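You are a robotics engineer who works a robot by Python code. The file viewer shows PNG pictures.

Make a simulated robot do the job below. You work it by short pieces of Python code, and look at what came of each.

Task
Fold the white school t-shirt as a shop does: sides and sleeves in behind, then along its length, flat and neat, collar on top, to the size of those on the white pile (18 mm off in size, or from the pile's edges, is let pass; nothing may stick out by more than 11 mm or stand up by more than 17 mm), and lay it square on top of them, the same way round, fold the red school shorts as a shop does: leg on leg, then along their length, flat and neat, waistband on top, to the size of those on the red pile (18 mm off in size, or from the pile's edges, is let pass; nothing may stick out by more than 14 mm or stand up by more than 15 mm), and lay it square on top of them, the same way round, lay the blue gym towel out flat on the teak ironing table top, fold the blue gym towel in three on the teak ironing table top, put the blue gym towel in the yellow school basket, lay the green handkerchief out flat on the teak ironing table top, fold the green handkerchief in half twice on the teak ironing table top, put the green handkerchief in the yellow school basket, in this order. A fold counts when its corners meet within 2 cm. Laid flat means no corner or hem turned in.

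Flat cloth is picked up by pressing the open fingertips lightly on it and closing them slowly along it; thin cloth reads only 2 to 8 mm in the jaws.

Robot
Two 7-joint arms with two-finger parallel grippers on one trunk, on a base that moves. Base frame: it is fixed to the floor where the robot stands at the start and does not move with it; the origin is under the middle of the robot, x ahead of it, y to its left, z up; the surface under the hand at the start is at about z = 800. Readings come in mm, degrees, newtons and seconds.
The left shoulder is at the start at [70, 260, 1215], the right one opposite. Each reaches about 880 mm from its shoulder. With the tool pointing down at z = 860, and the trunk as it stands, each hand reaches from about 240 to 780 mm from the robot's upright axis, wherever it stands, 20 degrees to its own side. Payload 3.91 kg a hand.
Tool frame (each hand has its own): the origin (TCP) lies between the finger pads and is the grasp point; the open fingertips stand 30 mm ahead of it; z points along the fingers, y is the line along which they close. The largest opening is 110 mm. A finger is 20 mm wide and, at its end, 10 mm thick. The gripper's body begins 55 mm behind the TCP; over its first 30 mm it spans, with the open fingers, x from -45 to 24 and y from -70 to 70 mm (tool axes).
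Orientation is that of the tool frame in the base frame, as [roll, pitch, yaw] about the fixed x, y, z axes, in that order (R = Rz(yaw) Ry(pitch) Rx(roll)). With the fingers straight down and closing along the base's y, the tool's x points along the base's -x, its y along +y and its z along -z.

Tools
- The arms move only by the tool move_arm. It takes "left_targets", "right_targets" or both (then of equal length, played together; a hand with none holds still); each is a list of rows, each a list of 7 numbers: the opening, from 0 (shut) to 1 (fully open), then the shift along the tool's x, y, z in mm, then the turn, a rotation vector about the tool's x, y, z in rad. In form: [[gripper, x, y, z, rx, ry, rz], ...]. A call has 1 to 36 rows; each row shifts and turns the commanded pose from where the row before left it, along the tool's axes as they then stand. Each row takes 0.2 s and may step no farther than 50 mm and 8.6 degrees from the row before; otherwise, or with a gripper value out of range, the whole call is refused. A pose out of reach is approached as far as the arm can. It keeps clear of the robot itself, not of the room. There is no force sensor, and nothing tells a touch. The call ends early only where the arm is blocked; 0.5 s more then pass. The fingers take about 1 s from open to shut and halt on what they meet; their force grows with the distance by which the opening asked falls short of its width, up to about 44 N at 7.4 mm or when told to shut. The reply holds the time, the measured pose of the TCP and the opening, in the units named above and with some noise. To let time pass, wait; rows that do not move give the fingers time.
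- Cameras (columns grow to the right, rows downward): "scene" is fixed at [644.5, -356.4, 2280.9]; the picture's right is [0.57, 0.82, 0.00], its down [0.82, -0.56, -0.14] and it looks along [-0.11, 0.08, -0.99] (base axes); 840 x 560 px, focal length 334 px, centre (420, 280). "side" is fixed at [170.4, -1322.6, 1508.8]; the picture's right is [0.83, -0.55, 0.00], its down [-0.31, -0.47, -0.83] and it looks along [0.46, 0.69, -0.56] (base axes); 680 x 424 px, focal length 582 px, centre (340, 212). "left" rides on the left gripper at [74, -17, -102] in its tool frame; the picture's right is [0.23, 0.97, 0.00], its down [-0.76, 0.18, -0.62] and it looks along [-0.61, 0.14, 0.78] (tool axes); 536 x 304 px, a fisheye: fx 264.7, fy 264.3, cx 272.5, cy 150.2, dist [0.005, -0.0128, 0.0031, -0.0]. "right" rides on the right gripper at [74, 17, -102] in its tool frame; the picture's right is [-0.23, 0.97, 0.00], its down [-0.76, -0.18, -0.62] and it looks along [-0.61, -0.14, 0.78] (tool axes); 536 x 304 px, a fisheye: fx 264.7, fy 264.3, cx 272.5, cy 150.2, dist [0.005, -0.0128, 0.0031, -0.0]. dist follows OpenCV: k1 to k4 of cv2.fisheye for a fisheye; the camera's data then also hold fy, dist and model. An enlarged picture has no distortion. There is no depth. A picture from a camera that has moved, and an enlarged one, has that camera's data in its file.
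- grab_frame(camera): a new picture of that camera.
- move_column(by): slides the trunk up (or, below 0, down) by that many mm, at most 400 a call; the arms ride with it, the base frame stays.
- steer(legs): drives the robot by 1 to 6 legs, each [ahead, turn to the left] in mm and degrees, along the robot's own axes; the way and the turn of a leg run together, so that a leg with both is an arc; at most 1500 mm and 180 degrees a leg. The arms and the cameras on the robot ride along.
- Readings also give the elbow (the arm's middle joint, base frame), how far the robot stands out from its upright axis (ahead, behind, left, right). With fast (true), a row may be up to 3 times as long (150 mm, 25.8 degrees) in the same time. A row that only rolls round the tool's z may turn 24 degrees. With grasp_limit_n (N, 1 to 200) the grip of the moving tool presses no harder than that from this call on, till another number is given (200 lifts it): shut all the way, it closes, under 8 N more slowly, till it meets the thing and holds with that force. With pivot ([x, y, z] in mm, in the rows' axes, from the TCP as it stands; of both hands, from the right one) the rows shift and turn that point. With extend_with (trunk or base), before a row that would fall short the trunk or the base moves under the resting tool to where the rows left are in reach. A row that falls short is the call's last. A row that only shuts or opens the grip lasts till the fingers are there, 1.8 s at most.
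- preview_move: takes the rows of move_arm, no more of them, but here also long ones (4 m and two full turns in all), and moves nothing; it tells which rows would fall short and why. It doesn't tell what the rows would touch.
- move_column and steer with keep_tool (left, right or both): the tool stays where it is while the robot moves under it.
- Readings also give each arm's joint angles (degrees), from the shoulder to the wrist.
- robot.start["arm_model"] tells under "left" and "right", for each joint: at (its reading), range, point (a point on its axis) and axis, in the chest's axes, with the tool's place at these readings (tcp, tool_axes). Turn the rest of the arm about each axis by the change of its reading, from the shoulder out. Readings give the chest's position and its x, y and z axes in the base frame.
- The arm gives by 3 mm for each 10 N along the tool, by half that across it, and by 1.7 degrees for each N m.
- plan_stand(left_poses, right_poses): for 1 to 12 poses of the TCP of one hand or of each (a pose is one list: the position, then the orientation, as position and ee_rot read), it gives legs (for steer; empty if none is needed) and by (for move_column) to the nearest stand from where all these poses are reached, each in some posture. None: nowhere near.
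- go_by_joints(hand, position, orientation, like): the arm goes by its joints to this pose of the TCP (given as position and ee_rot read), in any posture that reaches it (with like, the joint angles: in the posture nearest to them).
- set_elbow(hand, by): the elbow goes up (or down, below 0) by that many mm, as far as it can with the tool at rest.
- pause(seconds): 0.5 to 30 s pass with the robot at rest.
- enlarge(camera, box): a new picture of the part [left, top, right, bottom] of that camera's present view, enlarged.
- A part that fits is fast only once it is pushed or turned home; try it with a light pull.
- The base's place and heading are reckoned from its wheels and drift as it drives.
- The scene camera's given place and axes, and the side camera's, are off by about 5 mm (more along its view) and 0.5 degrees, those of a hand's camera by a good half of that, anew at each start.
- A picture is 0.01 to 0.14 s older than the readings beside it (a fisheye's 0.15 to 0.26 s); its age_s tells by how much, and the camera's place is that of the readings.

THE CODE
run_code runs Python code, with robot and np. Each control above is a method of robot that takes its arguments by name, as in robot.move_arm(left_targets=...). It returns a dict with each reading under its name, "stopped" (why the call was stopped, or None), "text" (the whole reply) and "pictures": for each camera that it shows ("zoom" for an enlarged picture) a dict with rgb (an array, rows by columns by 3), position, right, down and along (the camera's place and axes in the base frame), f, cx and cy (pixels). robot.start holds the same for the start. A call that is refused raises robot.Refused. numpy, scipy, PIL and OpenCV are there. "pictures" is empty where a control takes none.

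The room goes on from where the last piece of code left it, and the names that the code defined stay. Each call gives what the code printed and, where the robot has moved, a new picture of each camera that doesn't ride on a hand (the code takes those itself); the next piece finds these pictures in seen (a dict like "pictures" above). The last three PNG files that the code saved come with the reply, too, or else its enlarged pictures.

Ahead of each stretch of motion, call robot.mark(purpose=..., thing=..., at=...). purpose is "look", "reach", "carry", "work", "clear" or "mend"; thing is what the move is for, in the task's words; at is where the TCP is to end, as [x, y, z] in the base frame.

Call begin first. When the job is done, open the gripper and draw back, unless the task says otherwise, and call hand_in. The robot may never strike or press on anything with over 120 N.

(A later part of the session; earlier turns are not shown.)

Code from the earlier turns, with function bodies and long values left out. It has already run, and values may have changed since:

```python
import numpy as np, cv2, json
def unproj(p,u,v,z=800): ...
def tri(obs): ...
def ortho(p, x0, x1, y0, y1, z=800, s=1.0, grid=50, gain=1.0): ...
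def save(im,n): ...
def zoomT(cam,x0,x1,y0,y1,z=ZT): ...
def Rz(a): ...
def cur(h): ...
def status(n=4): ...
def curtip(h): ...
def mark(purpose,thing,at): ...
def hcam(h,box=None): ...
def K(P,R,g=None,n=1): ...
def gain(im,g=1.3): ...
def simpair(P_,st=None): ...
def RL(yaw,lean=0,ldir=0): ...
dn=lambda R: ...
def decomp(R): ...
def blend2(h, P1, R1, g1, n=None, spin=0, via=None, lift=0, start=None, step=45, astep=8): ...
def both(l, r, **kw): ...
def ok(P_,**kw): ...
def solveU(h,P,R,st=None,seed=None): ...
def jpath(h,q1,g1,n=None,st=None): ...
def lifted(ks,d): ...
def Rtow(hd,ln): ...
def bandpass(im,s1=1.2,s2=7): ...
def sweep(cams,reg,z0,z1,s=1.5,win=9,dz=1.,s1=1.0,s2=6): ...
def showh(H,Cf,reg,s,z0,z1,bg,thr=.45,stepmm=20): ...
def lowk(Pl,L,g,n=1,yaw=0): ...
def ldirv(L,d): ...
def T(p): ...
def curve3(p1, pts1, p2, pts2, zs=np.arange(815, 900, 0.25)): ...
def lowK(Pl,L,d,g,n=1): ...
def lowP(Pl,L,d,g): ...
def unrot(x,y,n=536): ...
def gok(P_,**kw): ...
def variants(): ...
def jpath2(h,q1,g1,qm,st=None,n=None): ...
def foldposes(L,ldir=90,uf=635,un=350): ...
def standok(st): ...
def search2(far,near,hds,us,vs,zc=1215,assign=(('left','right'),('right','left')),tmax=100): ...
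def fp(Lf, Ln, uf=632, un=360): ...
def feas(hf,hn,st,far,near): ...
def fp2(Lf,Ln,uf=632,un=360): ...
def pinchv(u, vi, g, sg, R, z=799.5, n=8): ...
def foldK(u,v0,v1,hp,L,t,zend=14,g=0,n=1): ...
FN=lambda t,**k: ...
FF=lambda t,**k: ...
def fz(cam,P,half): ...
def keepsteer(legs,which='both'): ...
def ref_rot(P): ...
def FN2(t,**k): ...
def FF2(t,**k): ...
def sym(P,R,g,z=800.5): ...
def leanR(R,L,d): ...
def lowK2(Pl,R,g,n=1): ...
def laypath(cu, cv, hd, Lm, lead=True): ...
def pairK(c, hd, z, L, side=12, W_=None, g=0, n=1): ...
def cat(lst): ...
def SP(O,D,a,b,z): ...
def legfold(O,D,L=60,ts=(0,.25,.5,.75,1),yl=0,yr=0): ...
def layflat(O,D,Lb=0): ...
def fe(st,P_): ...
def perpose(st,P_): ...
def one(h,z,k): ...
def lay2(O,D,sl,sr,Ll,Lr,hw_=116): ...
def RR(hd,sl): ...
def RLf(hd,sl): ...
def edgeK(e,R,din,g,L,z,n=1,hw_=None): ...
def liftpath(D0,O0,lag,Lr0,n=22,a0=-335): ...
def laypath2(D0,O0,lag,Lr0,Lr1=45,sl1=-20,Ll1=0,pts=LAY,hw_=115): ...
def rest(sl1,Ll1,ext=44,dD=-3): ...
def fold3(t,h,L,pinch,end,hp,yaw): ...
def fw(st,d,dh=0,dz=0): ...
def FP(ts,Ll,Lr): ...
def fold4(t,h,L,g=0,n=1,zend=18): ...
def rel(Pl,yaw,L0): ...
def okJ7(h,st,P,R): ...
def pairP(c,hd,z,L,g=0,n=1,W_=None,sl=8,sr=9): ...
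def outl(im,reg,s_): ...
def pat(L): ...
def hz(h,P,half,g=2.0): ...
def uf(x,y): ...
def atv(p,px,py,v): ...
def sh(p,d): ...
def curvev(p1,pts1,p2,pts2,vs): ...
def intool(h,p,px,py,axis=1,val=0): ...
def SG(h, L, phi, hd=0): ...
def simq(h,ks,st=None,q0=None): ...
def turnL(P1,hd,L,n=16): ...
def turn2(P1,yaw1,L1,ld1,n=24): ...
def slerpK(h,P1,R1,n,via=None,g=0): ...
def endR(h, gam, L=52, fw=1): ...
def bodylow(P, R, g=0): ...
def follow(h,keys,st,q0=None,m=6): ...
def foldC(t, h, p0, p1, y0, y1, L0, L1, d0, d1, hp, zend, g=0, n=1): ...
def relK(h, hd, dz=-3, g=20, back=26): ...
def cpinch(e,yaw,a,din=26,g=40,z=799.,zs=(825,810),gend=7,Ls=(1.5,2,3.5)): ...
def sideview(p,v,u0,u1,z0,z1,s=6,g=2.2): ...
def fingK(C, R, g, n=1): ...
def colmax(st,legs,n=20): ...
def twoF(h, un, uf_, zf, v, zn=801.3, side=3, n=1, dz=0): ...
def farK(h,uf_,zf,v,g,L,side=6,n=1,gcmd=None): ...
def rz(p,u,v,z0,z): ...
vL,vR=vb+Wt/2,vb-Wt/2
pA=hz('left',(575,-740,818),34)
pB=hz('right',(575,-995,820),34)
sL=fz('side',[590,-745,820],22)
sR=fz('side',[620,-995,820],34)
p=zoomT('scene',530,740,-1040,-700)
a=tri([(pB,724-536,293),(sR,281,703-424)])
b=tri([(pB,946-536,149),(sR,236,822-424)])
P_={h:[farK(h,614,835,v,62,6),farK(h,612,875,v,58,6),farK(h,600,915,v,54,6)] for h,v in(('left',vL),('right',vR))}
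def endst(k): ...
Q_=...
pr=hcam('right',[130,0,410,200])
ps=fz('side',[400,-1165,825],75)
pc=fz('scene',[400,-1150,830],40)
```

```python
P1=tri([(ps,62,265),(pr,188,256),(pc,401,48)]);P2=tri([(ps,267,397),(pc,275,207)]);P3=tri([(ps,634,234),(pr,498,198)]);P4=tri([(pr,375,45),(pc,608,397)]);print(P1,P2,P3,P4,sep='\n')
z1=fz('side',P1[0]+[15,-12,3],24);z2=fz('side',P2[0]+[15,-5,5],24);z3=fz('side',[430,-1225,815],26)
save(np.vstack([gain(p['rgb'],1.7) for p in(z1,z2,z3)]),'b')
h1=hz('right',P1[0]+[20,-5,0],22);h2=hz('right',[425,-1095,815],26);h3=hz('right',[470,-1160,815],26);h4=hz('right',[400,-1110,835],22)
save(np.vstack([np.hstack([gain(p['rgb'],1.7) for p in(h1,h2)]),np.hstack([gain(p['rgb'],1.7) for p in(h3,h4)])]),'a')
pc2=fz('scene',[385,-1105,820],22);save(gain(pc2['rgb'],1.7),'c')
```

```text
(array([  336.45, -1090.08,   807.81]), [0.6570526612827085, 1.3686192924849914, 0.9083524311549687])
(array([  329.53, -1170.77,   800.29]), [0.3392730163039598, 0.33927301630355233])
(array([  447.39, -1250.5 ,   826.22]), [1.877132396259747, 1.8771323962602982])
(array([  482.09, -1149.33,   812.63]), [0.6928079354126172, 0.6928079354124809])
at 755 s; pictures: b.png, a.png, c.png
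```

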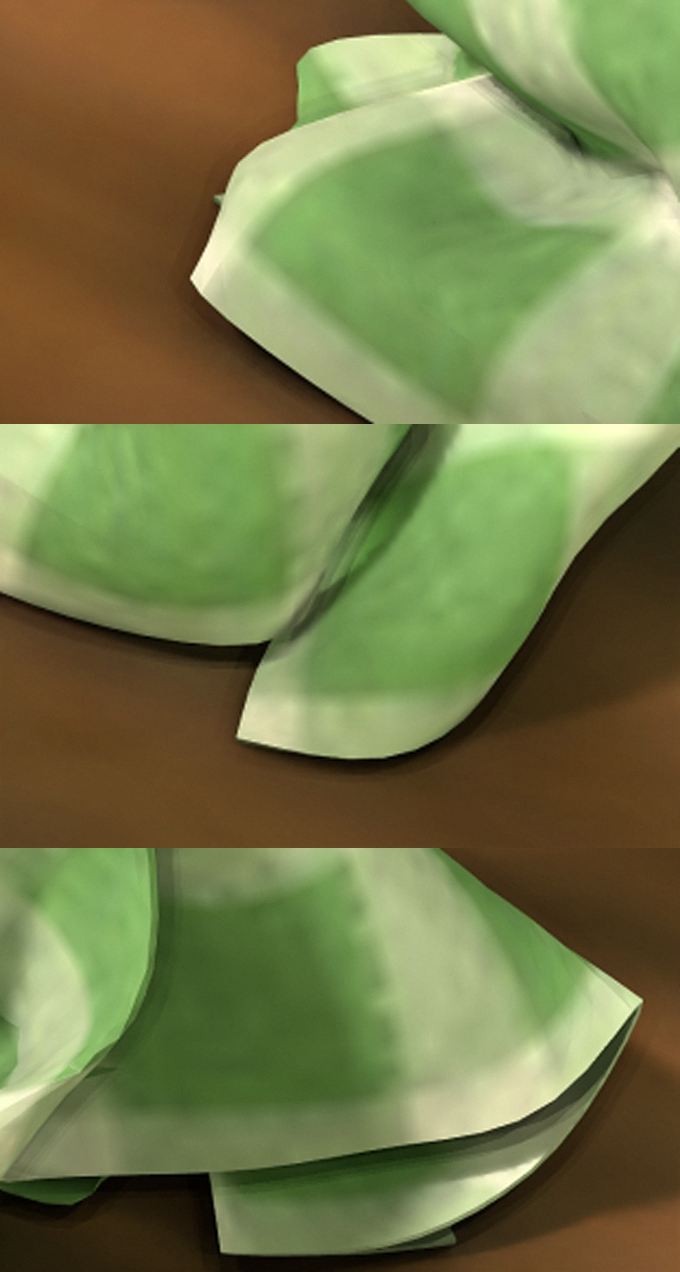

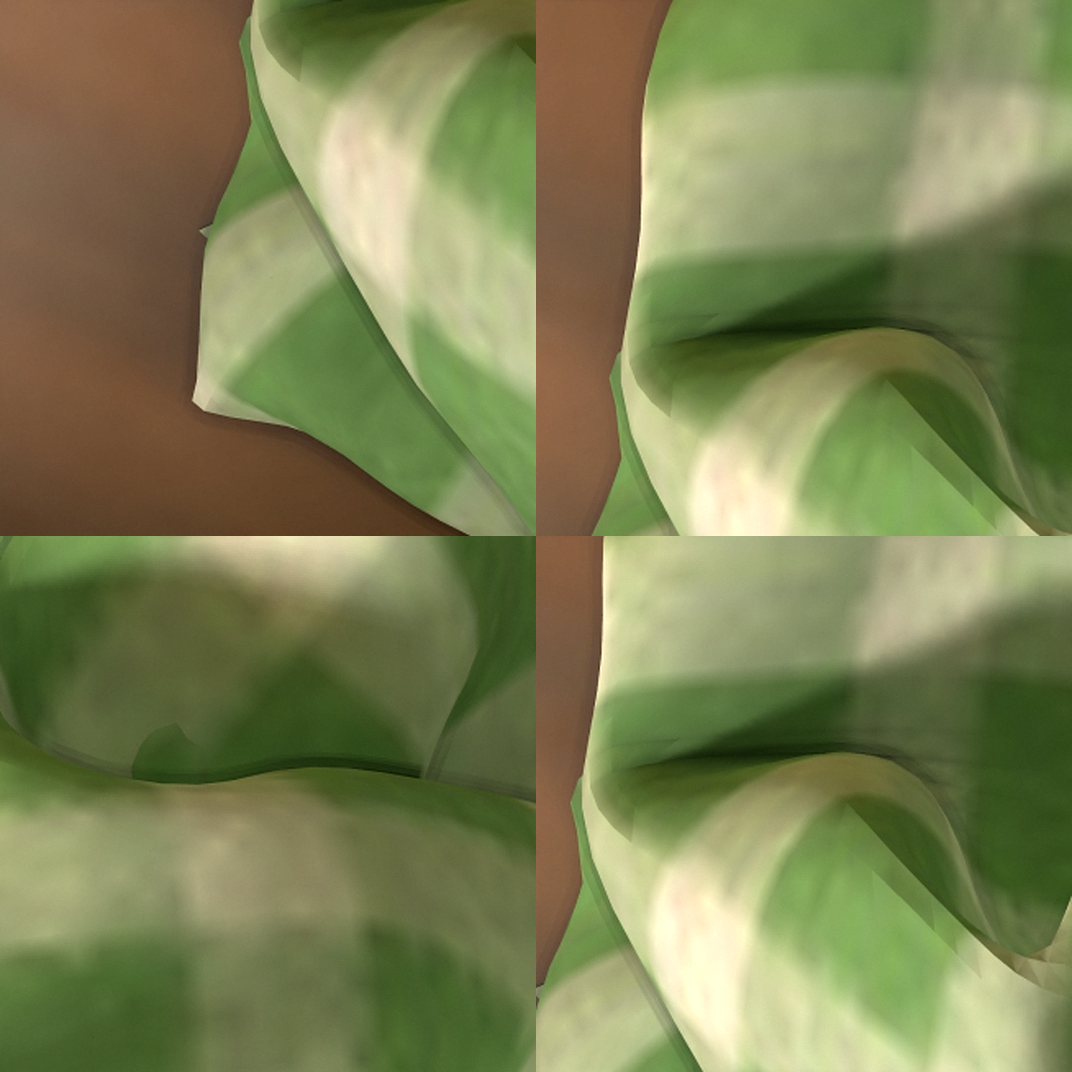

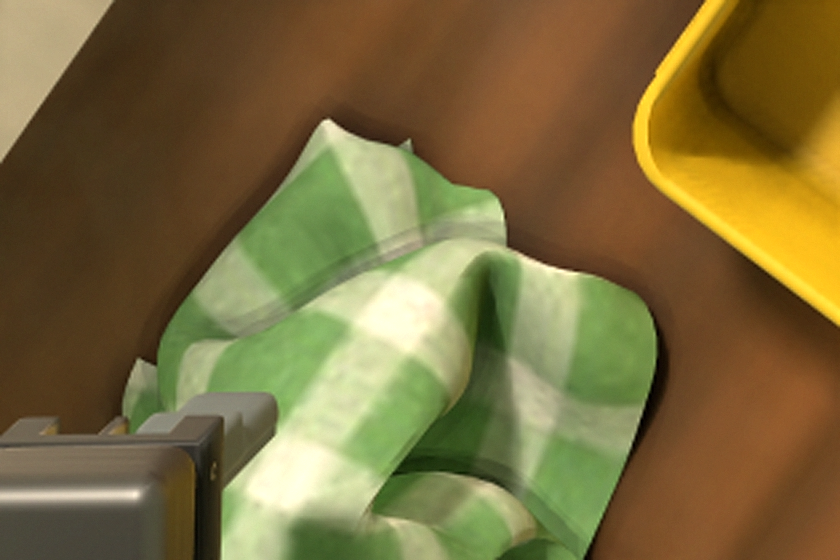

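```python
X,e=tri([(z2,237,316),(pc2,137,359)]);print(X,e)
for pt in[(250,690),(270,642),(300,752),(380,757),(450,738),(500,680),(560,580),(400,650),(330,690)]: print(pt,unproj(z2,pt[0],pt[1]-424,801).round(1),unproj(z2,pt[0],pt[1]-424,810).round(1))
for pt in[(137,359),(160,366),(123,410),(158,390),(160,340),(175,305)]: print('sc',pt,unproj(pc2,*pt,803).round(1))
print(curve3(z2,[(270,218),(200,220),(100,200)],pc2,[(165,420),(158,390),(160,340),(175,305),(240,225)],np.arange(798,830,.25)))
# frame check: basket corner and heap tips, right hand camera against the scene camera
reg=(300,520,-1280,-1000);save(np.hstack([ortho(pr,*reg,808,2,20,1.5),ortho(pc,*reg,808,2,20,1.5)]),'a')
```

```text
[  329.67 -1170.4    799.79] [0.24509008580476077, 0.24509008580508462]
(250, 690) [  335.8 -1169.    801. ] [  327.5 -1170.6   810. ]
(270, 642) [  343.5 -1168.2   801. ] [  335.1 -1169.9   810. ]
(300, 752) [  330.8 -1176.6   801. ] [  322.6 -1178.1   810. ]
(380, 757) [  335.2 -1183.9   801. ] [  326.9 -1185.3   810. ]
(450, 738) [  342.2 -1189.1   801. ] [  333.8 -1190.5   810. ]
(500, 680) [  353.1 -1190.6   801. ] [  344.6 -1192.    810. ]
(560, 580) [  370.7 -1191.    801. ] [  362.  -1192.4   810. ]
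(400, 650) [  350.8 -1180.2   801. ] [  342.3 -1181.7   810. ]
(330, 690) [  340.9 -1176.1   801. ] [  332.6 -1177.6   810. ]
sc (137, 359) [  330.1 -1169.3   803. ]
sc (160, 366) [  336.2 -1167.3   803. ]
sc (123, 410) [  334.7 -1181.6   803. ]
sc (158, 390) [  339.3 -1172.4   803. ]
sc (160, 340) [  332.3 -1162.1   803. ]
sc (175, 305) [  330.3 -1152.8   803. ]
[[  338.4 -1169.2   806.5     0.1]
 [  333.9 -1163.1   806.2     0.5]
 [  330.6 -1153.1   805.8     0.5]]
at 755 s; pictures: a.png
```

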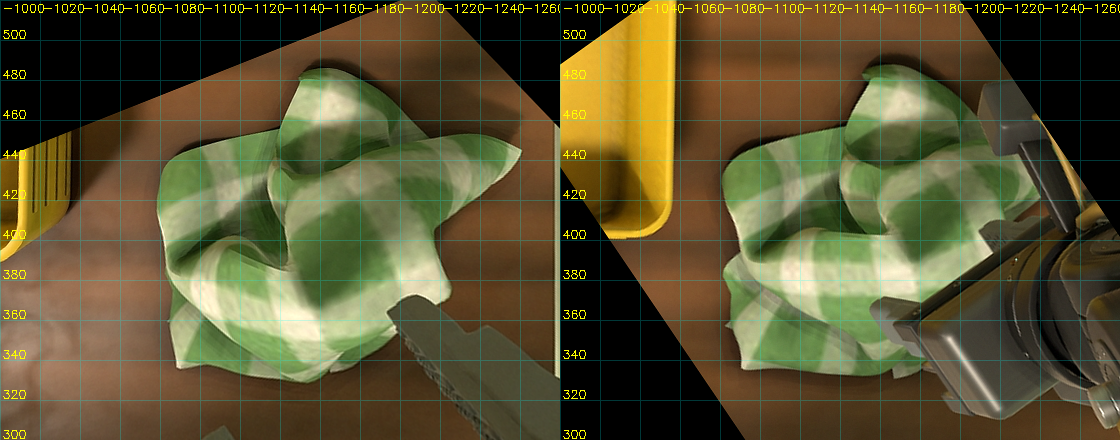

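```python
a_=-22;R_=RL(a_+90,0,0);e_=np.array([328.5,-1177.5])
k=edgeK(e_,R_,17,30,2,850,1,a_);Pk=k[0]+k[1][:,2]*30
mark('reach','green handkerchief corner',k[0]-[0,0,50])
ks=blend2('right',Pk,k[1],30,via=(330,-1172,925));print(simq('right',ks+[edgeK(e_,R_,17,30,2,800,1,a_)])[-2:]);gok({'right':ks});status()
h1=hz('right',[340,-1178,805],42);save(gain(h1['rgb'],1.8),'a');save(ortho(h1,305,385,-1215,-1140,805,8,10,1.8),'c')
z2=fz('side',[345,-1178,812],28);save(gain(z2['rgb'],1.7),'b')
```

```text
[(True, [108, 46, -133, 100, -57, 6, -142]), (True, [101, 45, -134, 96, -52, 3, -144])]
left tcp [ 571.6 -704.3 1051.7] err [ 0.6 -0.1 -1.3] rerr 0.2 gap 50.0 q [ 108   47 -104  127  -42   14   88] elb [ 714. -328. 1278.]
right tcp [  327.9 -1177.    881.1] err [-1.5  0.9  0.2] rerr 0.2 gap 30.3 q [ 104   48 -125  100  -63    4 -144] elb [  107. -1180.  1249.]
t 756.3 stand [ 138.8 -554.4  -35.4 1200.6]
at 756 s; pictures: scene, side, a.png, c.png, b.png
```

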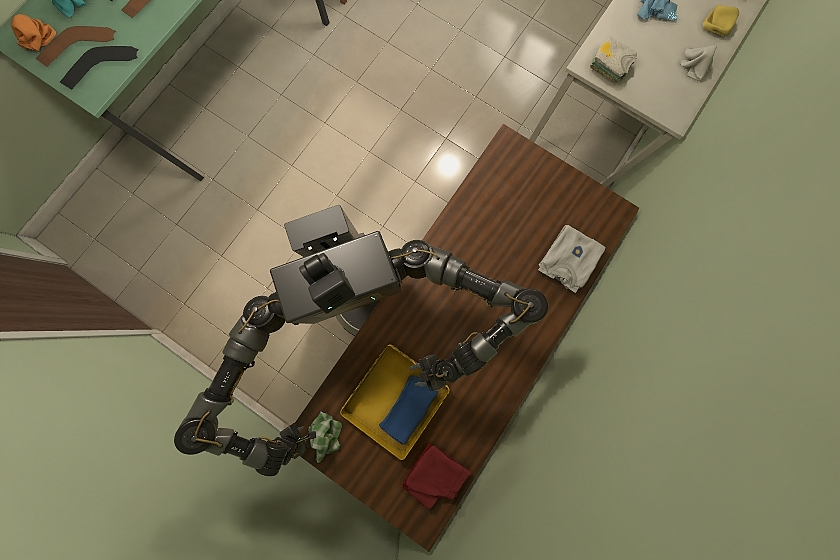

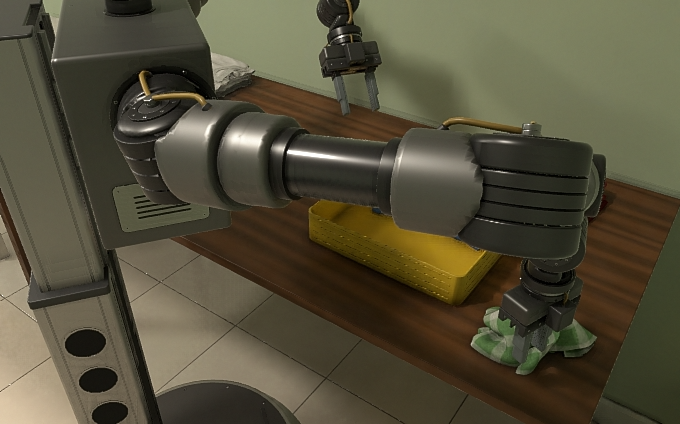

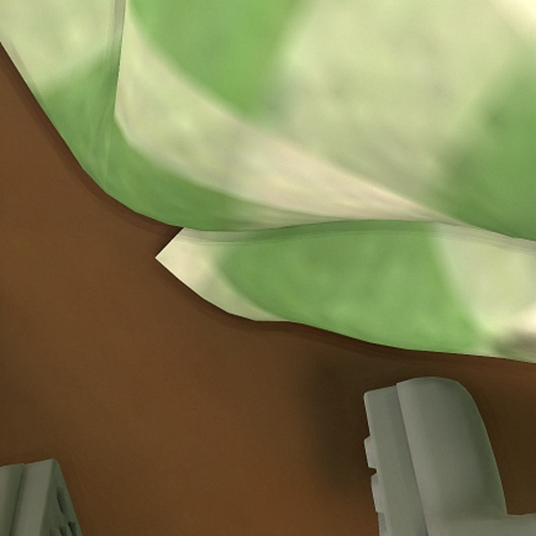

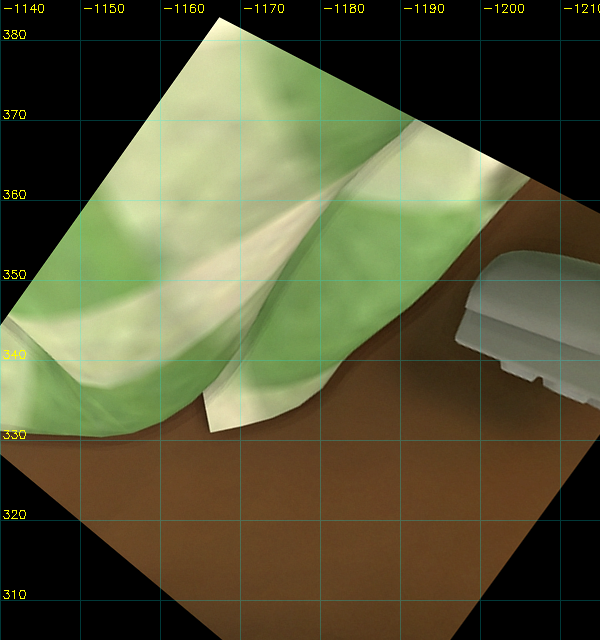

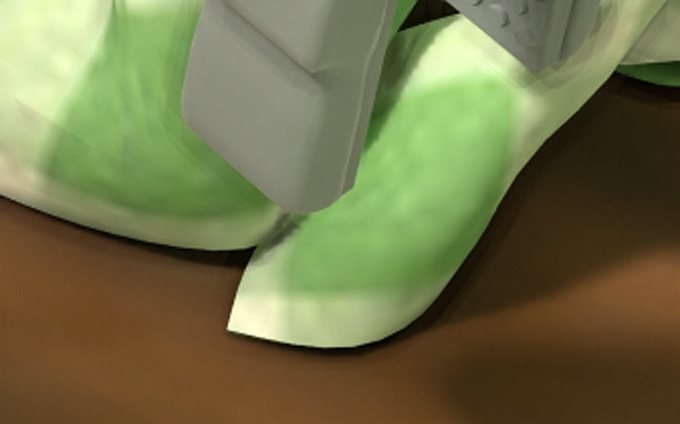

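```python
a_=-28;e_=np.array([333.,-1176.])
ks=cpinch(e_,a_+90,a_,din=18,g=34,z=799.3,zs=(830,812),gend=4,Ls=(1.5,2,3))
gok({'right':ks});o=status()
h1=hz('right',curtip('right'),45);save(gain(h1['rgb'],1.8),'a')
P0=curtip('right');R0=cur('right')[1]
mark('carry','green handkerchief',P0+[15,0,75])
gok({'right':[K(P0+[0,0,12],R0,0),K(P0+[6,0,42],R0,0)]});status()
h2=hz('right',curtip('right'),60);save(gain(h2['rgb'],1.8),'c');save(gain(fz('side',[360,-1175,825],45)['rgb'],1.6),'b')
```

```text
left tcp [ 571.3 -703.9 1051.6] err [ 0.3  0.3 -1.4] rerr 0.2 gap 50.0 q [ 108   47 -104  127  -42   14   88] elb [ 714. -328. 1278.]
right tcp [  345.4 -1182.    831. ] err [-0.3  0.7 -0.3] rerr 0.3 gap 0.0 q [  96   46 -124   93  -58    1 -141] elb [  130. -1178.  1214.]
t 760.2 stand [ 138.4 -554.4  -35.4 1200.6]
left tcp [ 571.5 -704.  1051.5] err [ 0.4  0.2 -1.5] rerr 0.2 gap 50.0 q [ 108   47 -104  127  -42   14   88] elb [ 714. -328. 1278.]
right tcp [  351.8 -1183.1   874.1] err [ 0.  -0.3  0.8] rerr 0.3 gap 0.0 q [ 101   46 -123   95  -62    4 -139] elb [  126. -1178.  1237.]
t 761.1 stand [ 138.5 -554.5  -35.4 1200.6]
at 761 s; pictures: scene, side, a.png, c.png, b.png
```

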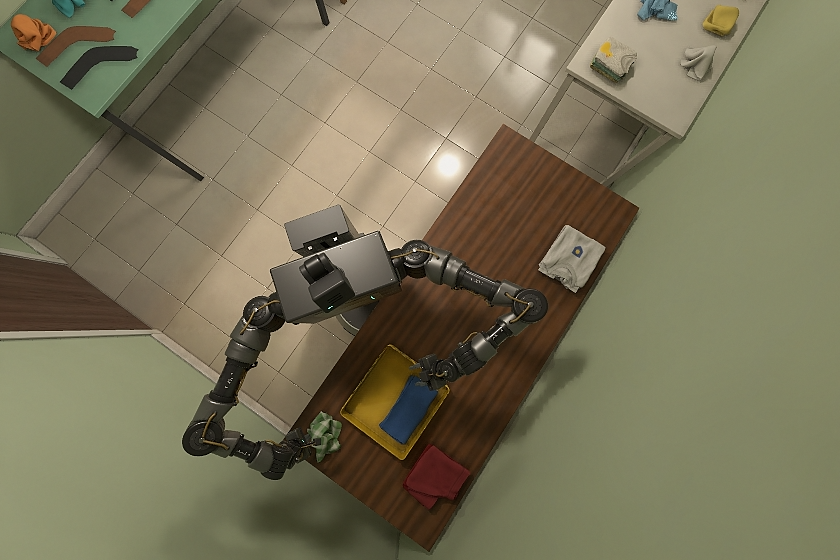

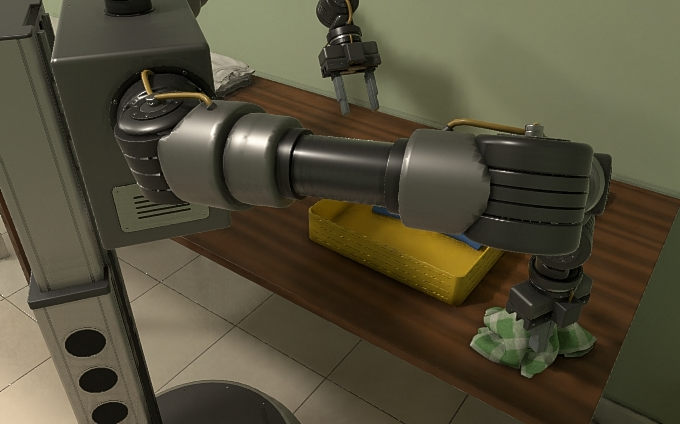

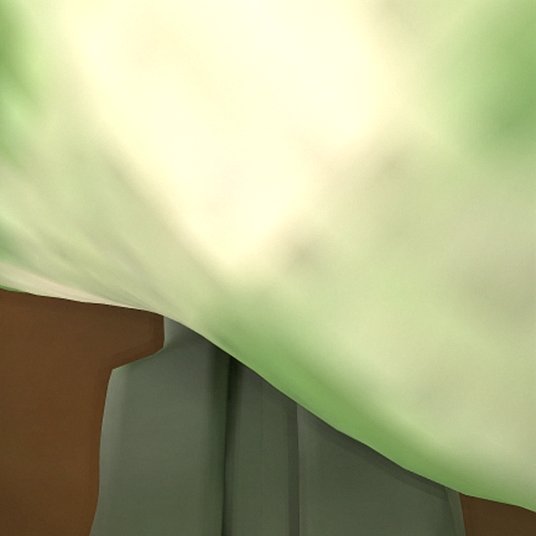

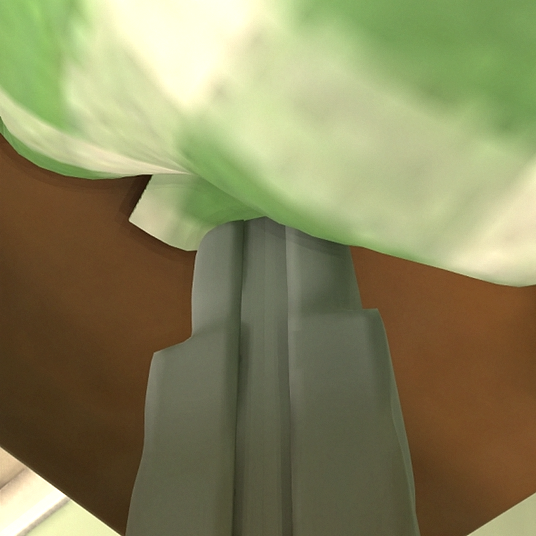

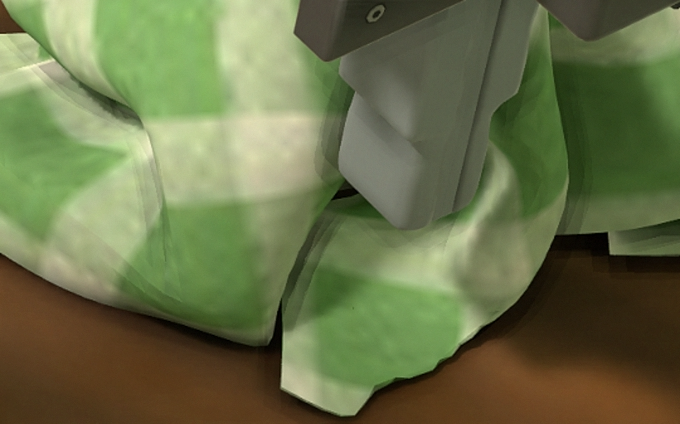

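```python
z2=fz('side',[340,-1185,808],30);save(gain(z2['rgb'],1.7),'b')
h2=hz('right',[340,-1182,803],50)
pc2=fz('scene',[345,-1180,805],18)
save(np.hstack([ortho(z2,305,395,-1225,-1140,802,6,10,1.7),ortho(h2,305,395,-1225,-1140,802,6,10,1.7)]),'a');save(gain(pc2['rgb'],1.7),'c')
```

```text
at 761 s; pictures: b.png, a.png, c.png
```

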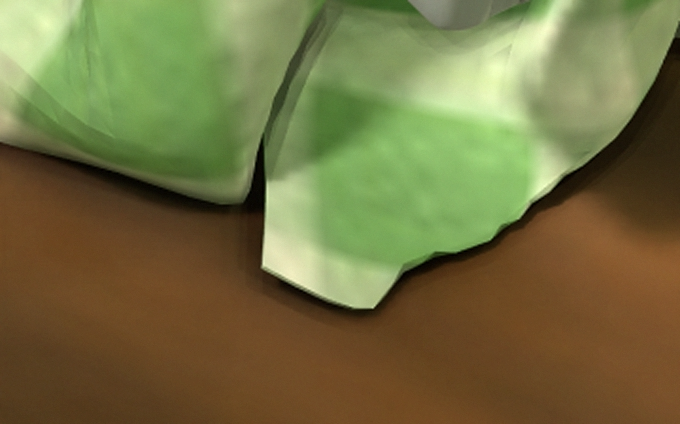

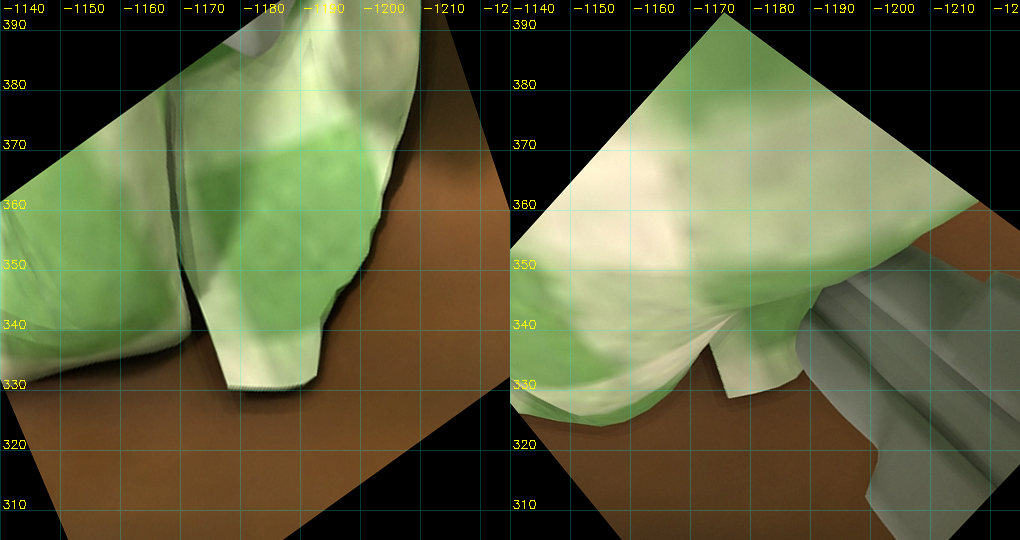

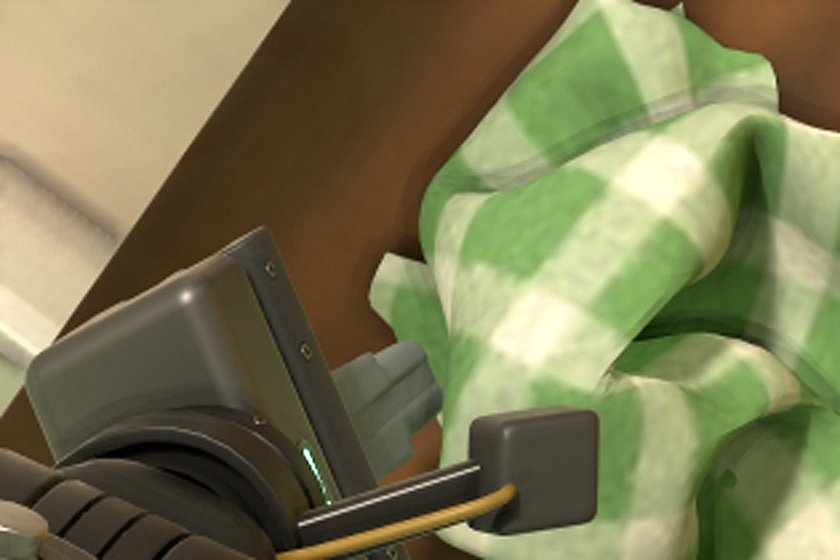

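```python
R_=RL(82,0,0);c=np.array([349.5,-1186.,0])
mark('mend','green handkerchief corner',c+[0,0,830])
ks=[K((342,-1184,834),RL(70,0,0),18),K((346,-1185.5,818),R_,30),K(c+[0,0,806],R_,30),K(c+[0,0,799.3],R_,30,2),K(c+[0,0,799.3],R_,14,4),K(c+[0,0,799.6],R_,3,4),K(c+[0,0,800.5],R_,0,2)]
gok({'right':ks});o=status()
P0=curtip('right');R0=cur('right')[1]
save(gain(fz('side',[345,-1185,812],30)['rgb'],1.7),'a')
gok({'right':[K(P0+[0,0,12],R0,0),K(P0+[2,0,40],R0,0)]});status()
h2=hz('right',curtip('right'),60);save(gain(h2['rgb'],1.8),'c');save(gain(fz('side',[360,-1175,825],45)['rgb'],1.6),'b')
```

```text
left tcp [ 571.3 -703.9 1051.6] err [ 0.3  0.3 -1.4] rerr 0.2 gap 50.0 q [ 108   47 -104  127  -42   14   88] elb [ 713. -330. 1282.]
right tcp [  349.9 -1186.1   832.1] err [ 0.4 -0.1  1.6] rerr 0.4 gap 0.0 q [  97   42 -128   89  -57    6 -161] elb [  152. -1175.  1221.]
t 767.0 stand [ 138.5 -554.9  -35.4 1202.7]
left tcp [ 571.5 -704.1 1051.5] err [ 0.4  0.1 -1.5] rerr 0.2 gap 50.0 q [ 108   47 -104  127  -42   14   88] elb [ 713. -330. 1282.]
right tcp [  351.  -1185.3   869.7] err [-0.5  0.7 -0.8] rerr 0.4 gap 0.0 q [ 102   43 -127   92  -61    8 -160] elb [  144. -1175.  1246.]
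t 767.8 stand [ 138.7 -555.1  -35.4 1202.6]
at 768 s; pictures: scene, side, a.png, c.png, b.png
```

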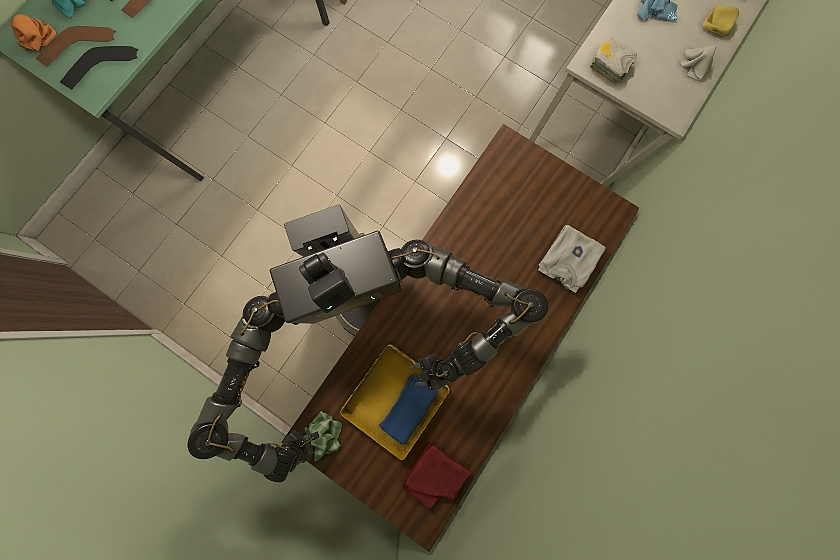

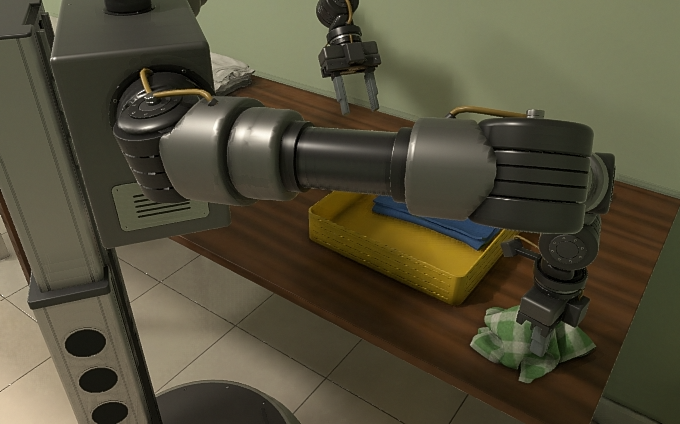

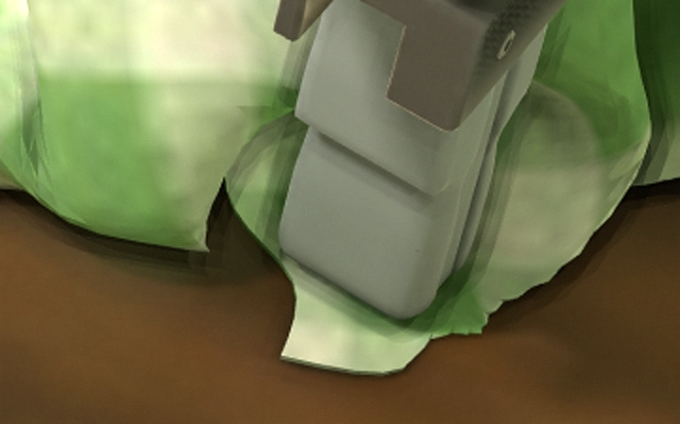

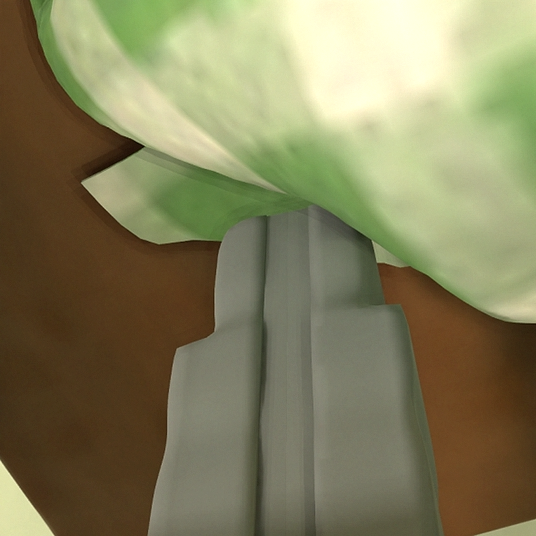

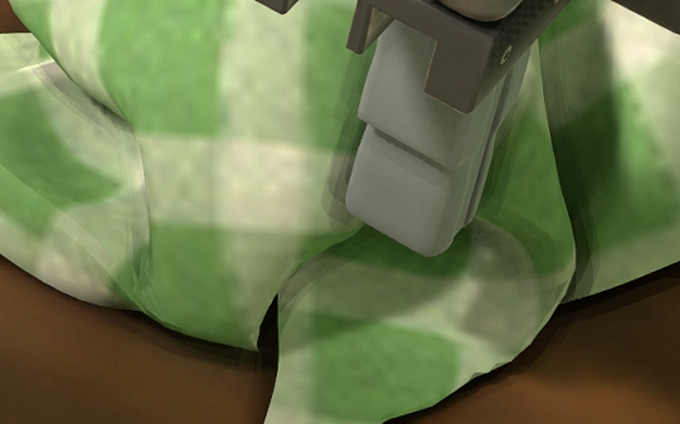

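```python
z2=fz('side',[335,-1185,808],36);save(gain(z2['rgb'],1.7),'b')
h2=hz('right',[335,-1182,803],55)
pc2=fz('scene',[345,-1180,805],22)
save(np.hstack([ortho(z2,295,395,-1225,-1140,802,6,10,1.7),ortho(h2,295,395,-1225,-1140,802,6,10,1.7)]),'a');save(gain(pc2['rgb'],1.7),'c')
```

```text
at 768 s; pictures: b.png, a.png, c.png
```

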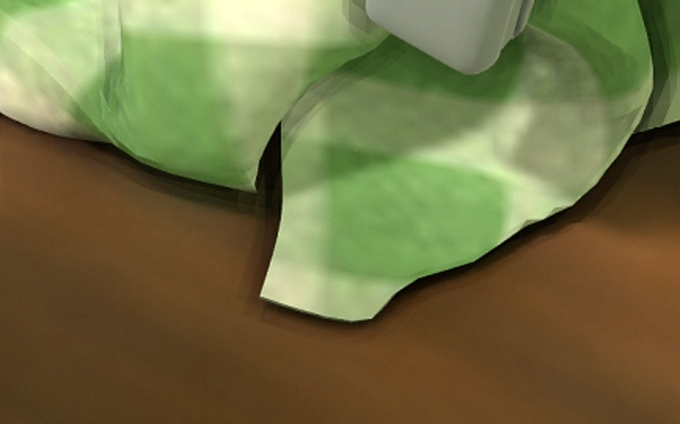

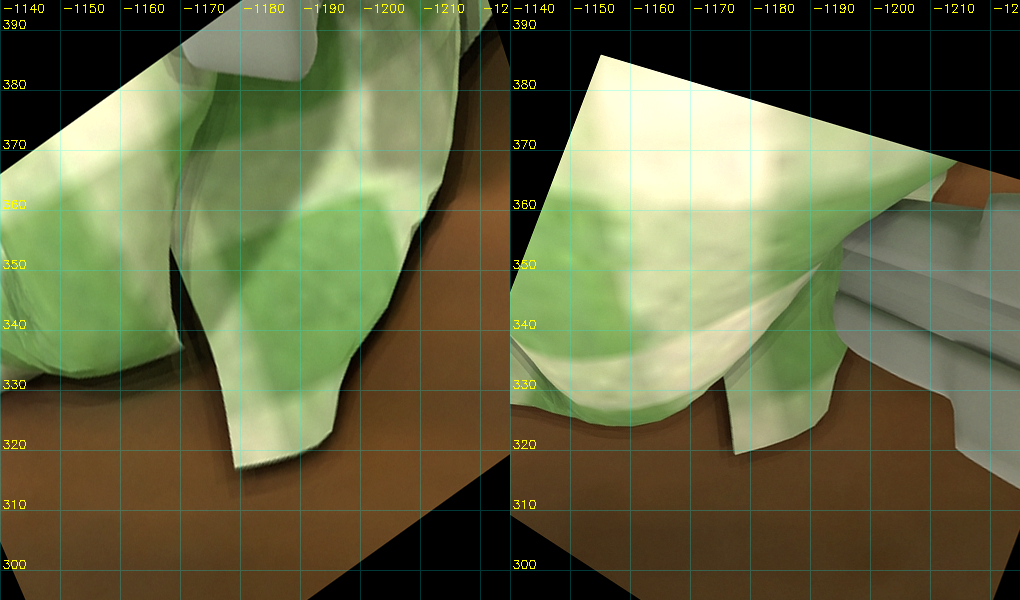

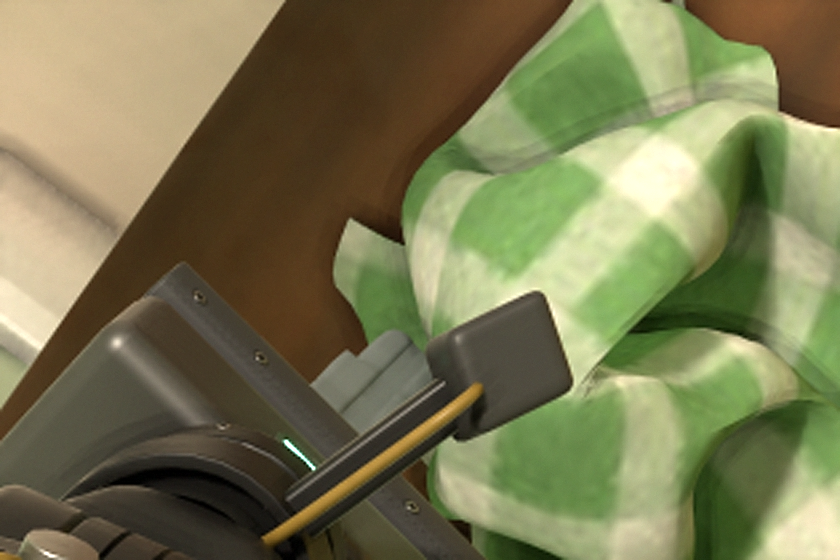

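```python
R_=RL(86,0,0);a_=-4;e_=np.array([326.,-1182.])
ks=[K((343,-1183,834),R_,22),edgeK(e_,R_,37,38,1.5,816,1,a_),edgeK(e_,R_,38,38,1.5,805,1,a_),edgeK(e_,R_,38,38,1.5,797.5,2,a_),edgeK(e_,R_,38,24,2.2,797.5,4,a_)]
gok({'right':ks});o=status()
save(gain(fz('side',[345,-1185,812],30)['rgb'],1.7),'a')
```

```text
left tcp [ 571.2 -703.8 1051.7] err [ 0.1  0.4 -1.3] rerr 0.3 gap 50.0 q [ 108   47 -104  127  -42   14   88] elb [ 713. -330. 1282.]
right tcp [  351.5 -1183.7   832.9] err [0.7 0.  4.6] rerr 0.2 gap 23.6 q [  97   44 -127   90  -56    4 -165] elb [  138. -1177.  1222.]
t 769.9 stand [ 139.1 -555.6  -35.4 1203.1]
at 770 s; pictures: scene, side, a.png
```

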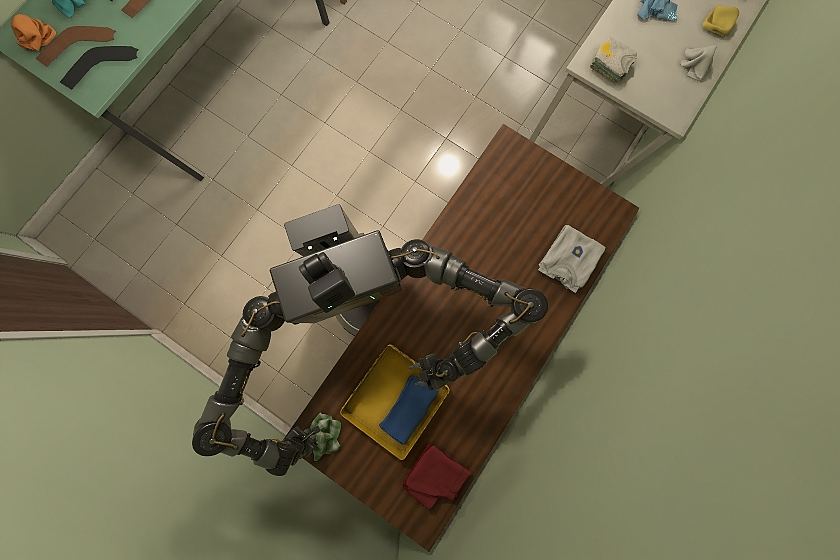

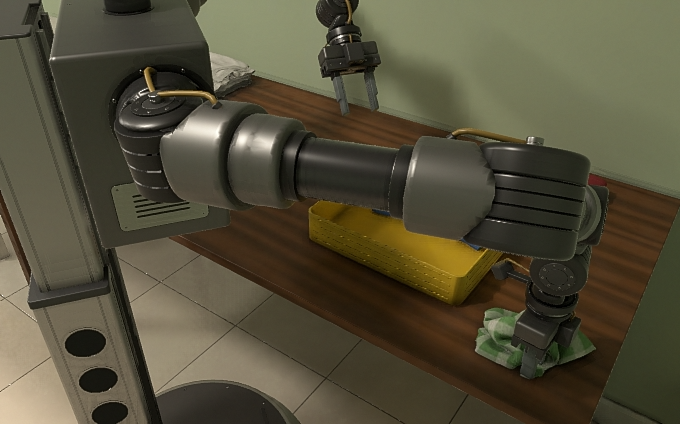

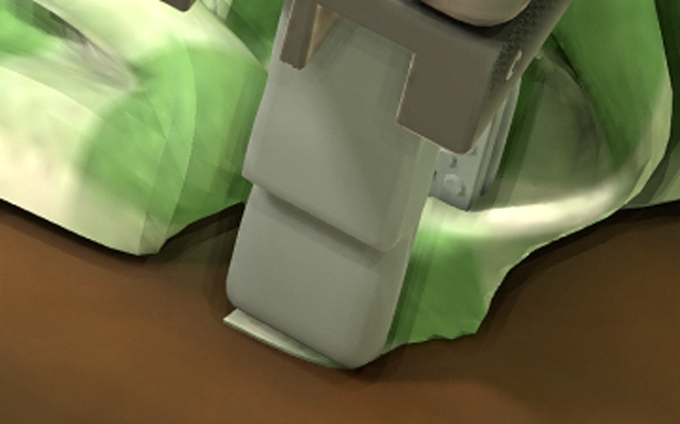

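```python
gok({'right':[edgeK(e_,R_,38,12,3,798.5,3,a_),edgeK(e_,R_,38,4,3,800,3,a_),edgeK(e_,R_,36.5,0,3,801.5,2,a_)]});o=status()
P0=curtip('right');R0=cur('right')[1]
mark('carry','green handkerchief',[420,-1150,1080])
gok({'right':[K(P0+[0,0,14],R0,0),K(P0+[4,0,50],R0,0),K(P0+[12,4,95],R0,0)]});o=status()
h2=hz('right',curtip('right'),70);save(gain(h2['rgb'],1.6),'c');save(gain(fz('side',[380,-1175,850],60)['rgb'],1.6),'b')
```

```text
left tcp [ 571.6 -704.1 1052.4] err [ 0.5  0.1 -0.6] rerr 0.2 gap 50.0 q [ 108   47 -104  127  -42   14   88] elb [ 713. -330. 1282.]
right tcp [  362.2 -1184.4   833.1] err [1.3 0.  1.1] rerr 0.2 gap 0.4 q [  97   43 -127   90  -55    4 -165] elb [  145. -1177.  1219.]
t 772.3 stand [ 139.1 -555.1  -35.4 1203.2]
left tcp [ 571.5 -704.3 1052.6] err [ 0.4 -0.1 -0.4] rerr 0.2 gap 50.0 q [ 108   47 -104  127  -42   14   88] elb [ 713. -332. 1284.]
right tcp [  374.8 -1178.8   927.6] err [1.9 1.6 0.6] rerr 0.2 gap 0.4 q [ 109   43 -126   94  -64   11 -161] elb [  138. -1170.  1279.]
t 773.7 stand [ 139.  -556.4  -35.4 1200. ]
at 774 s; pictures: scene, side, c.png, b.png
```

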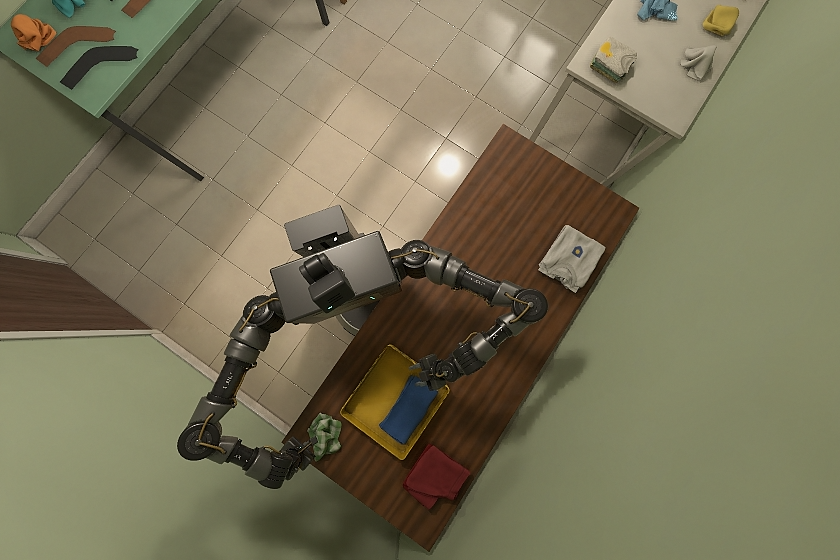

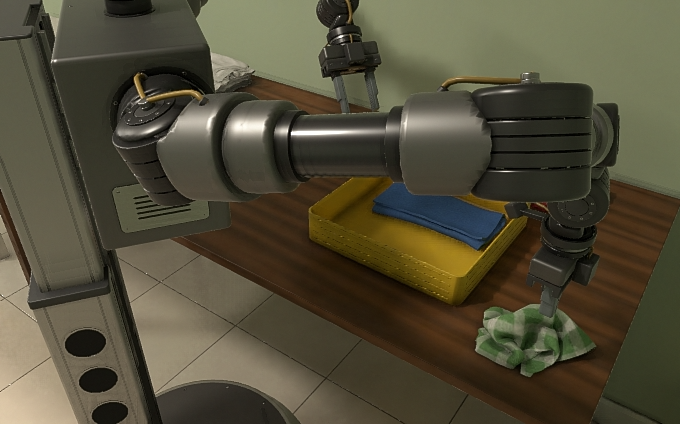

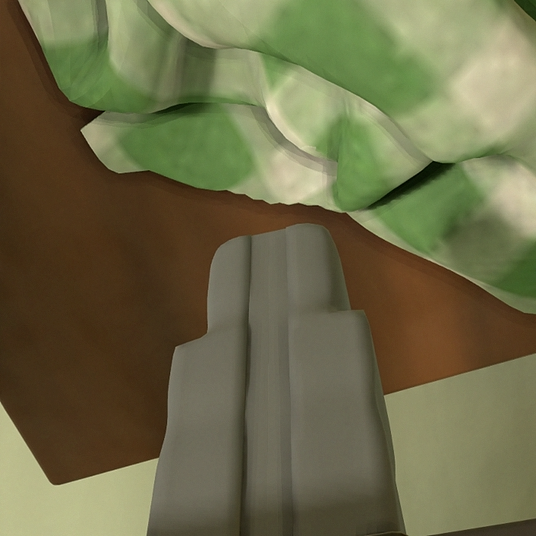

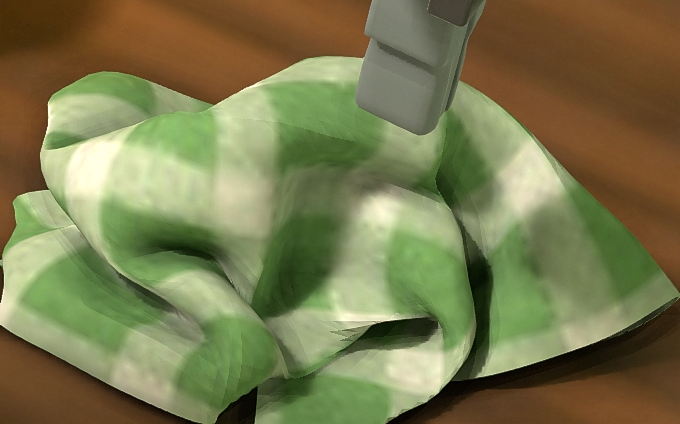

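```python
pr=hcam('right',[130,0,410,200]);save(gain(pr['rgb'],1.5),'a')
ps=fz('side',[400,-1170,820],75);save(gain(ps['rgb'],1.4),'b')
pc=fz('scene',[400,-1165,825],36);save(gain(pc['rgb'],1.5),'c')
```

```text
at 774 s; pictures: a.png, b.png, c.png
```

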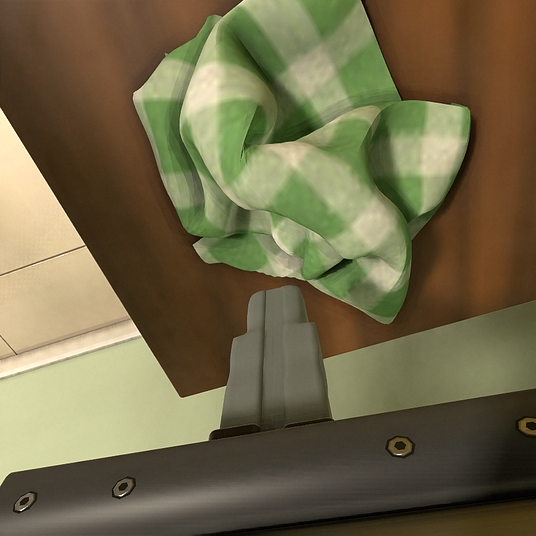

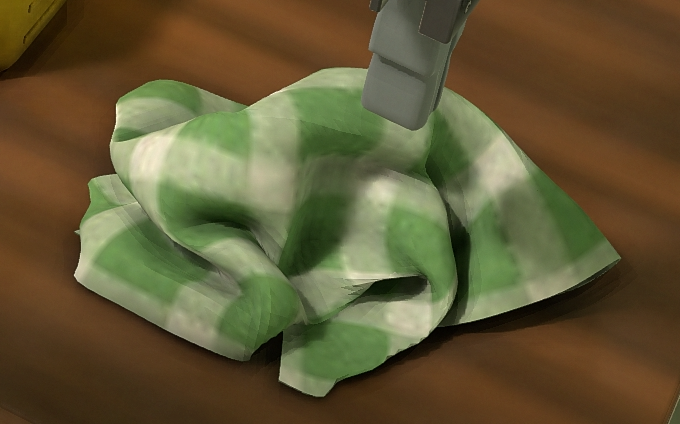

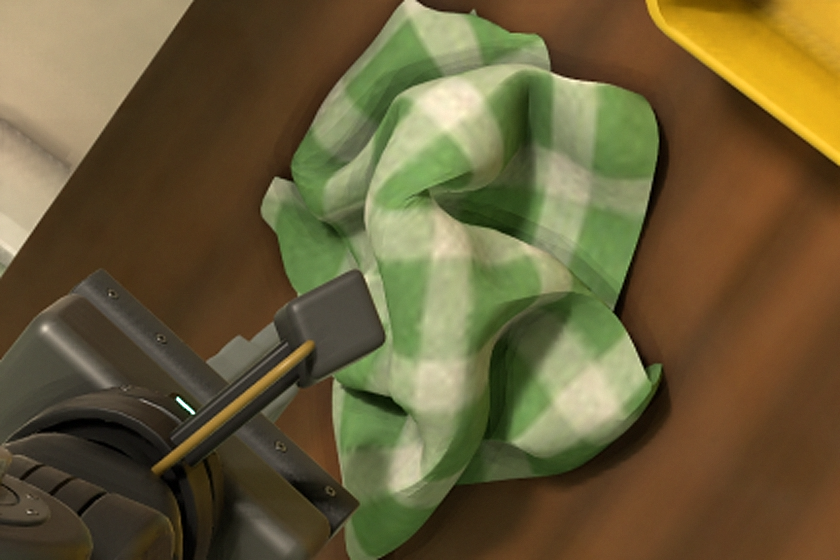

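```python
print(tri([(ps,620,259),(pr,388,323)]))
print(curve3(ps,[(605,240),(580,213),(550,180),(520,148),(490,118)],pr,[(388,323),(398,310),(407,290),(411,260),(409,235),(400,210),(380,190)],np.arange(800,870,.25)))
print(curve3(ps,[(600,268),(560,292),(520,308),(470,321)],pr,[(388,323),(370,315),(340,298),(310,282)],np.arange(798,840,.25)))
h3=hz('right',[435,-1235,815],36);save(ortho(h3,385,475,-1275,-1195,818,6,10,1.7),'a')
```

```text
(array([  431.89, -1255.02,   821.73]), [1.765236937299042, 1.7652369372988206])
[[  430.7 -1249.9   830.      4.1]
 [  429.1 -1239.9   838.5     0. ]
 [  438.2 -1226.8   839.      0.1]
 [  439.2 -1214.3   846.5     0.1]
 [  438.9 -1202.2   854.2     0.2]]
[[  427.8 -1251.5   819.8     0.1]
 [  416.  -1243.    812.8     0.2]
 [  405.6 -1233.6   808.      0.2]
 [  392.6 -1221.    805.      0.2]]
at 774 s; pictures: a.png
```

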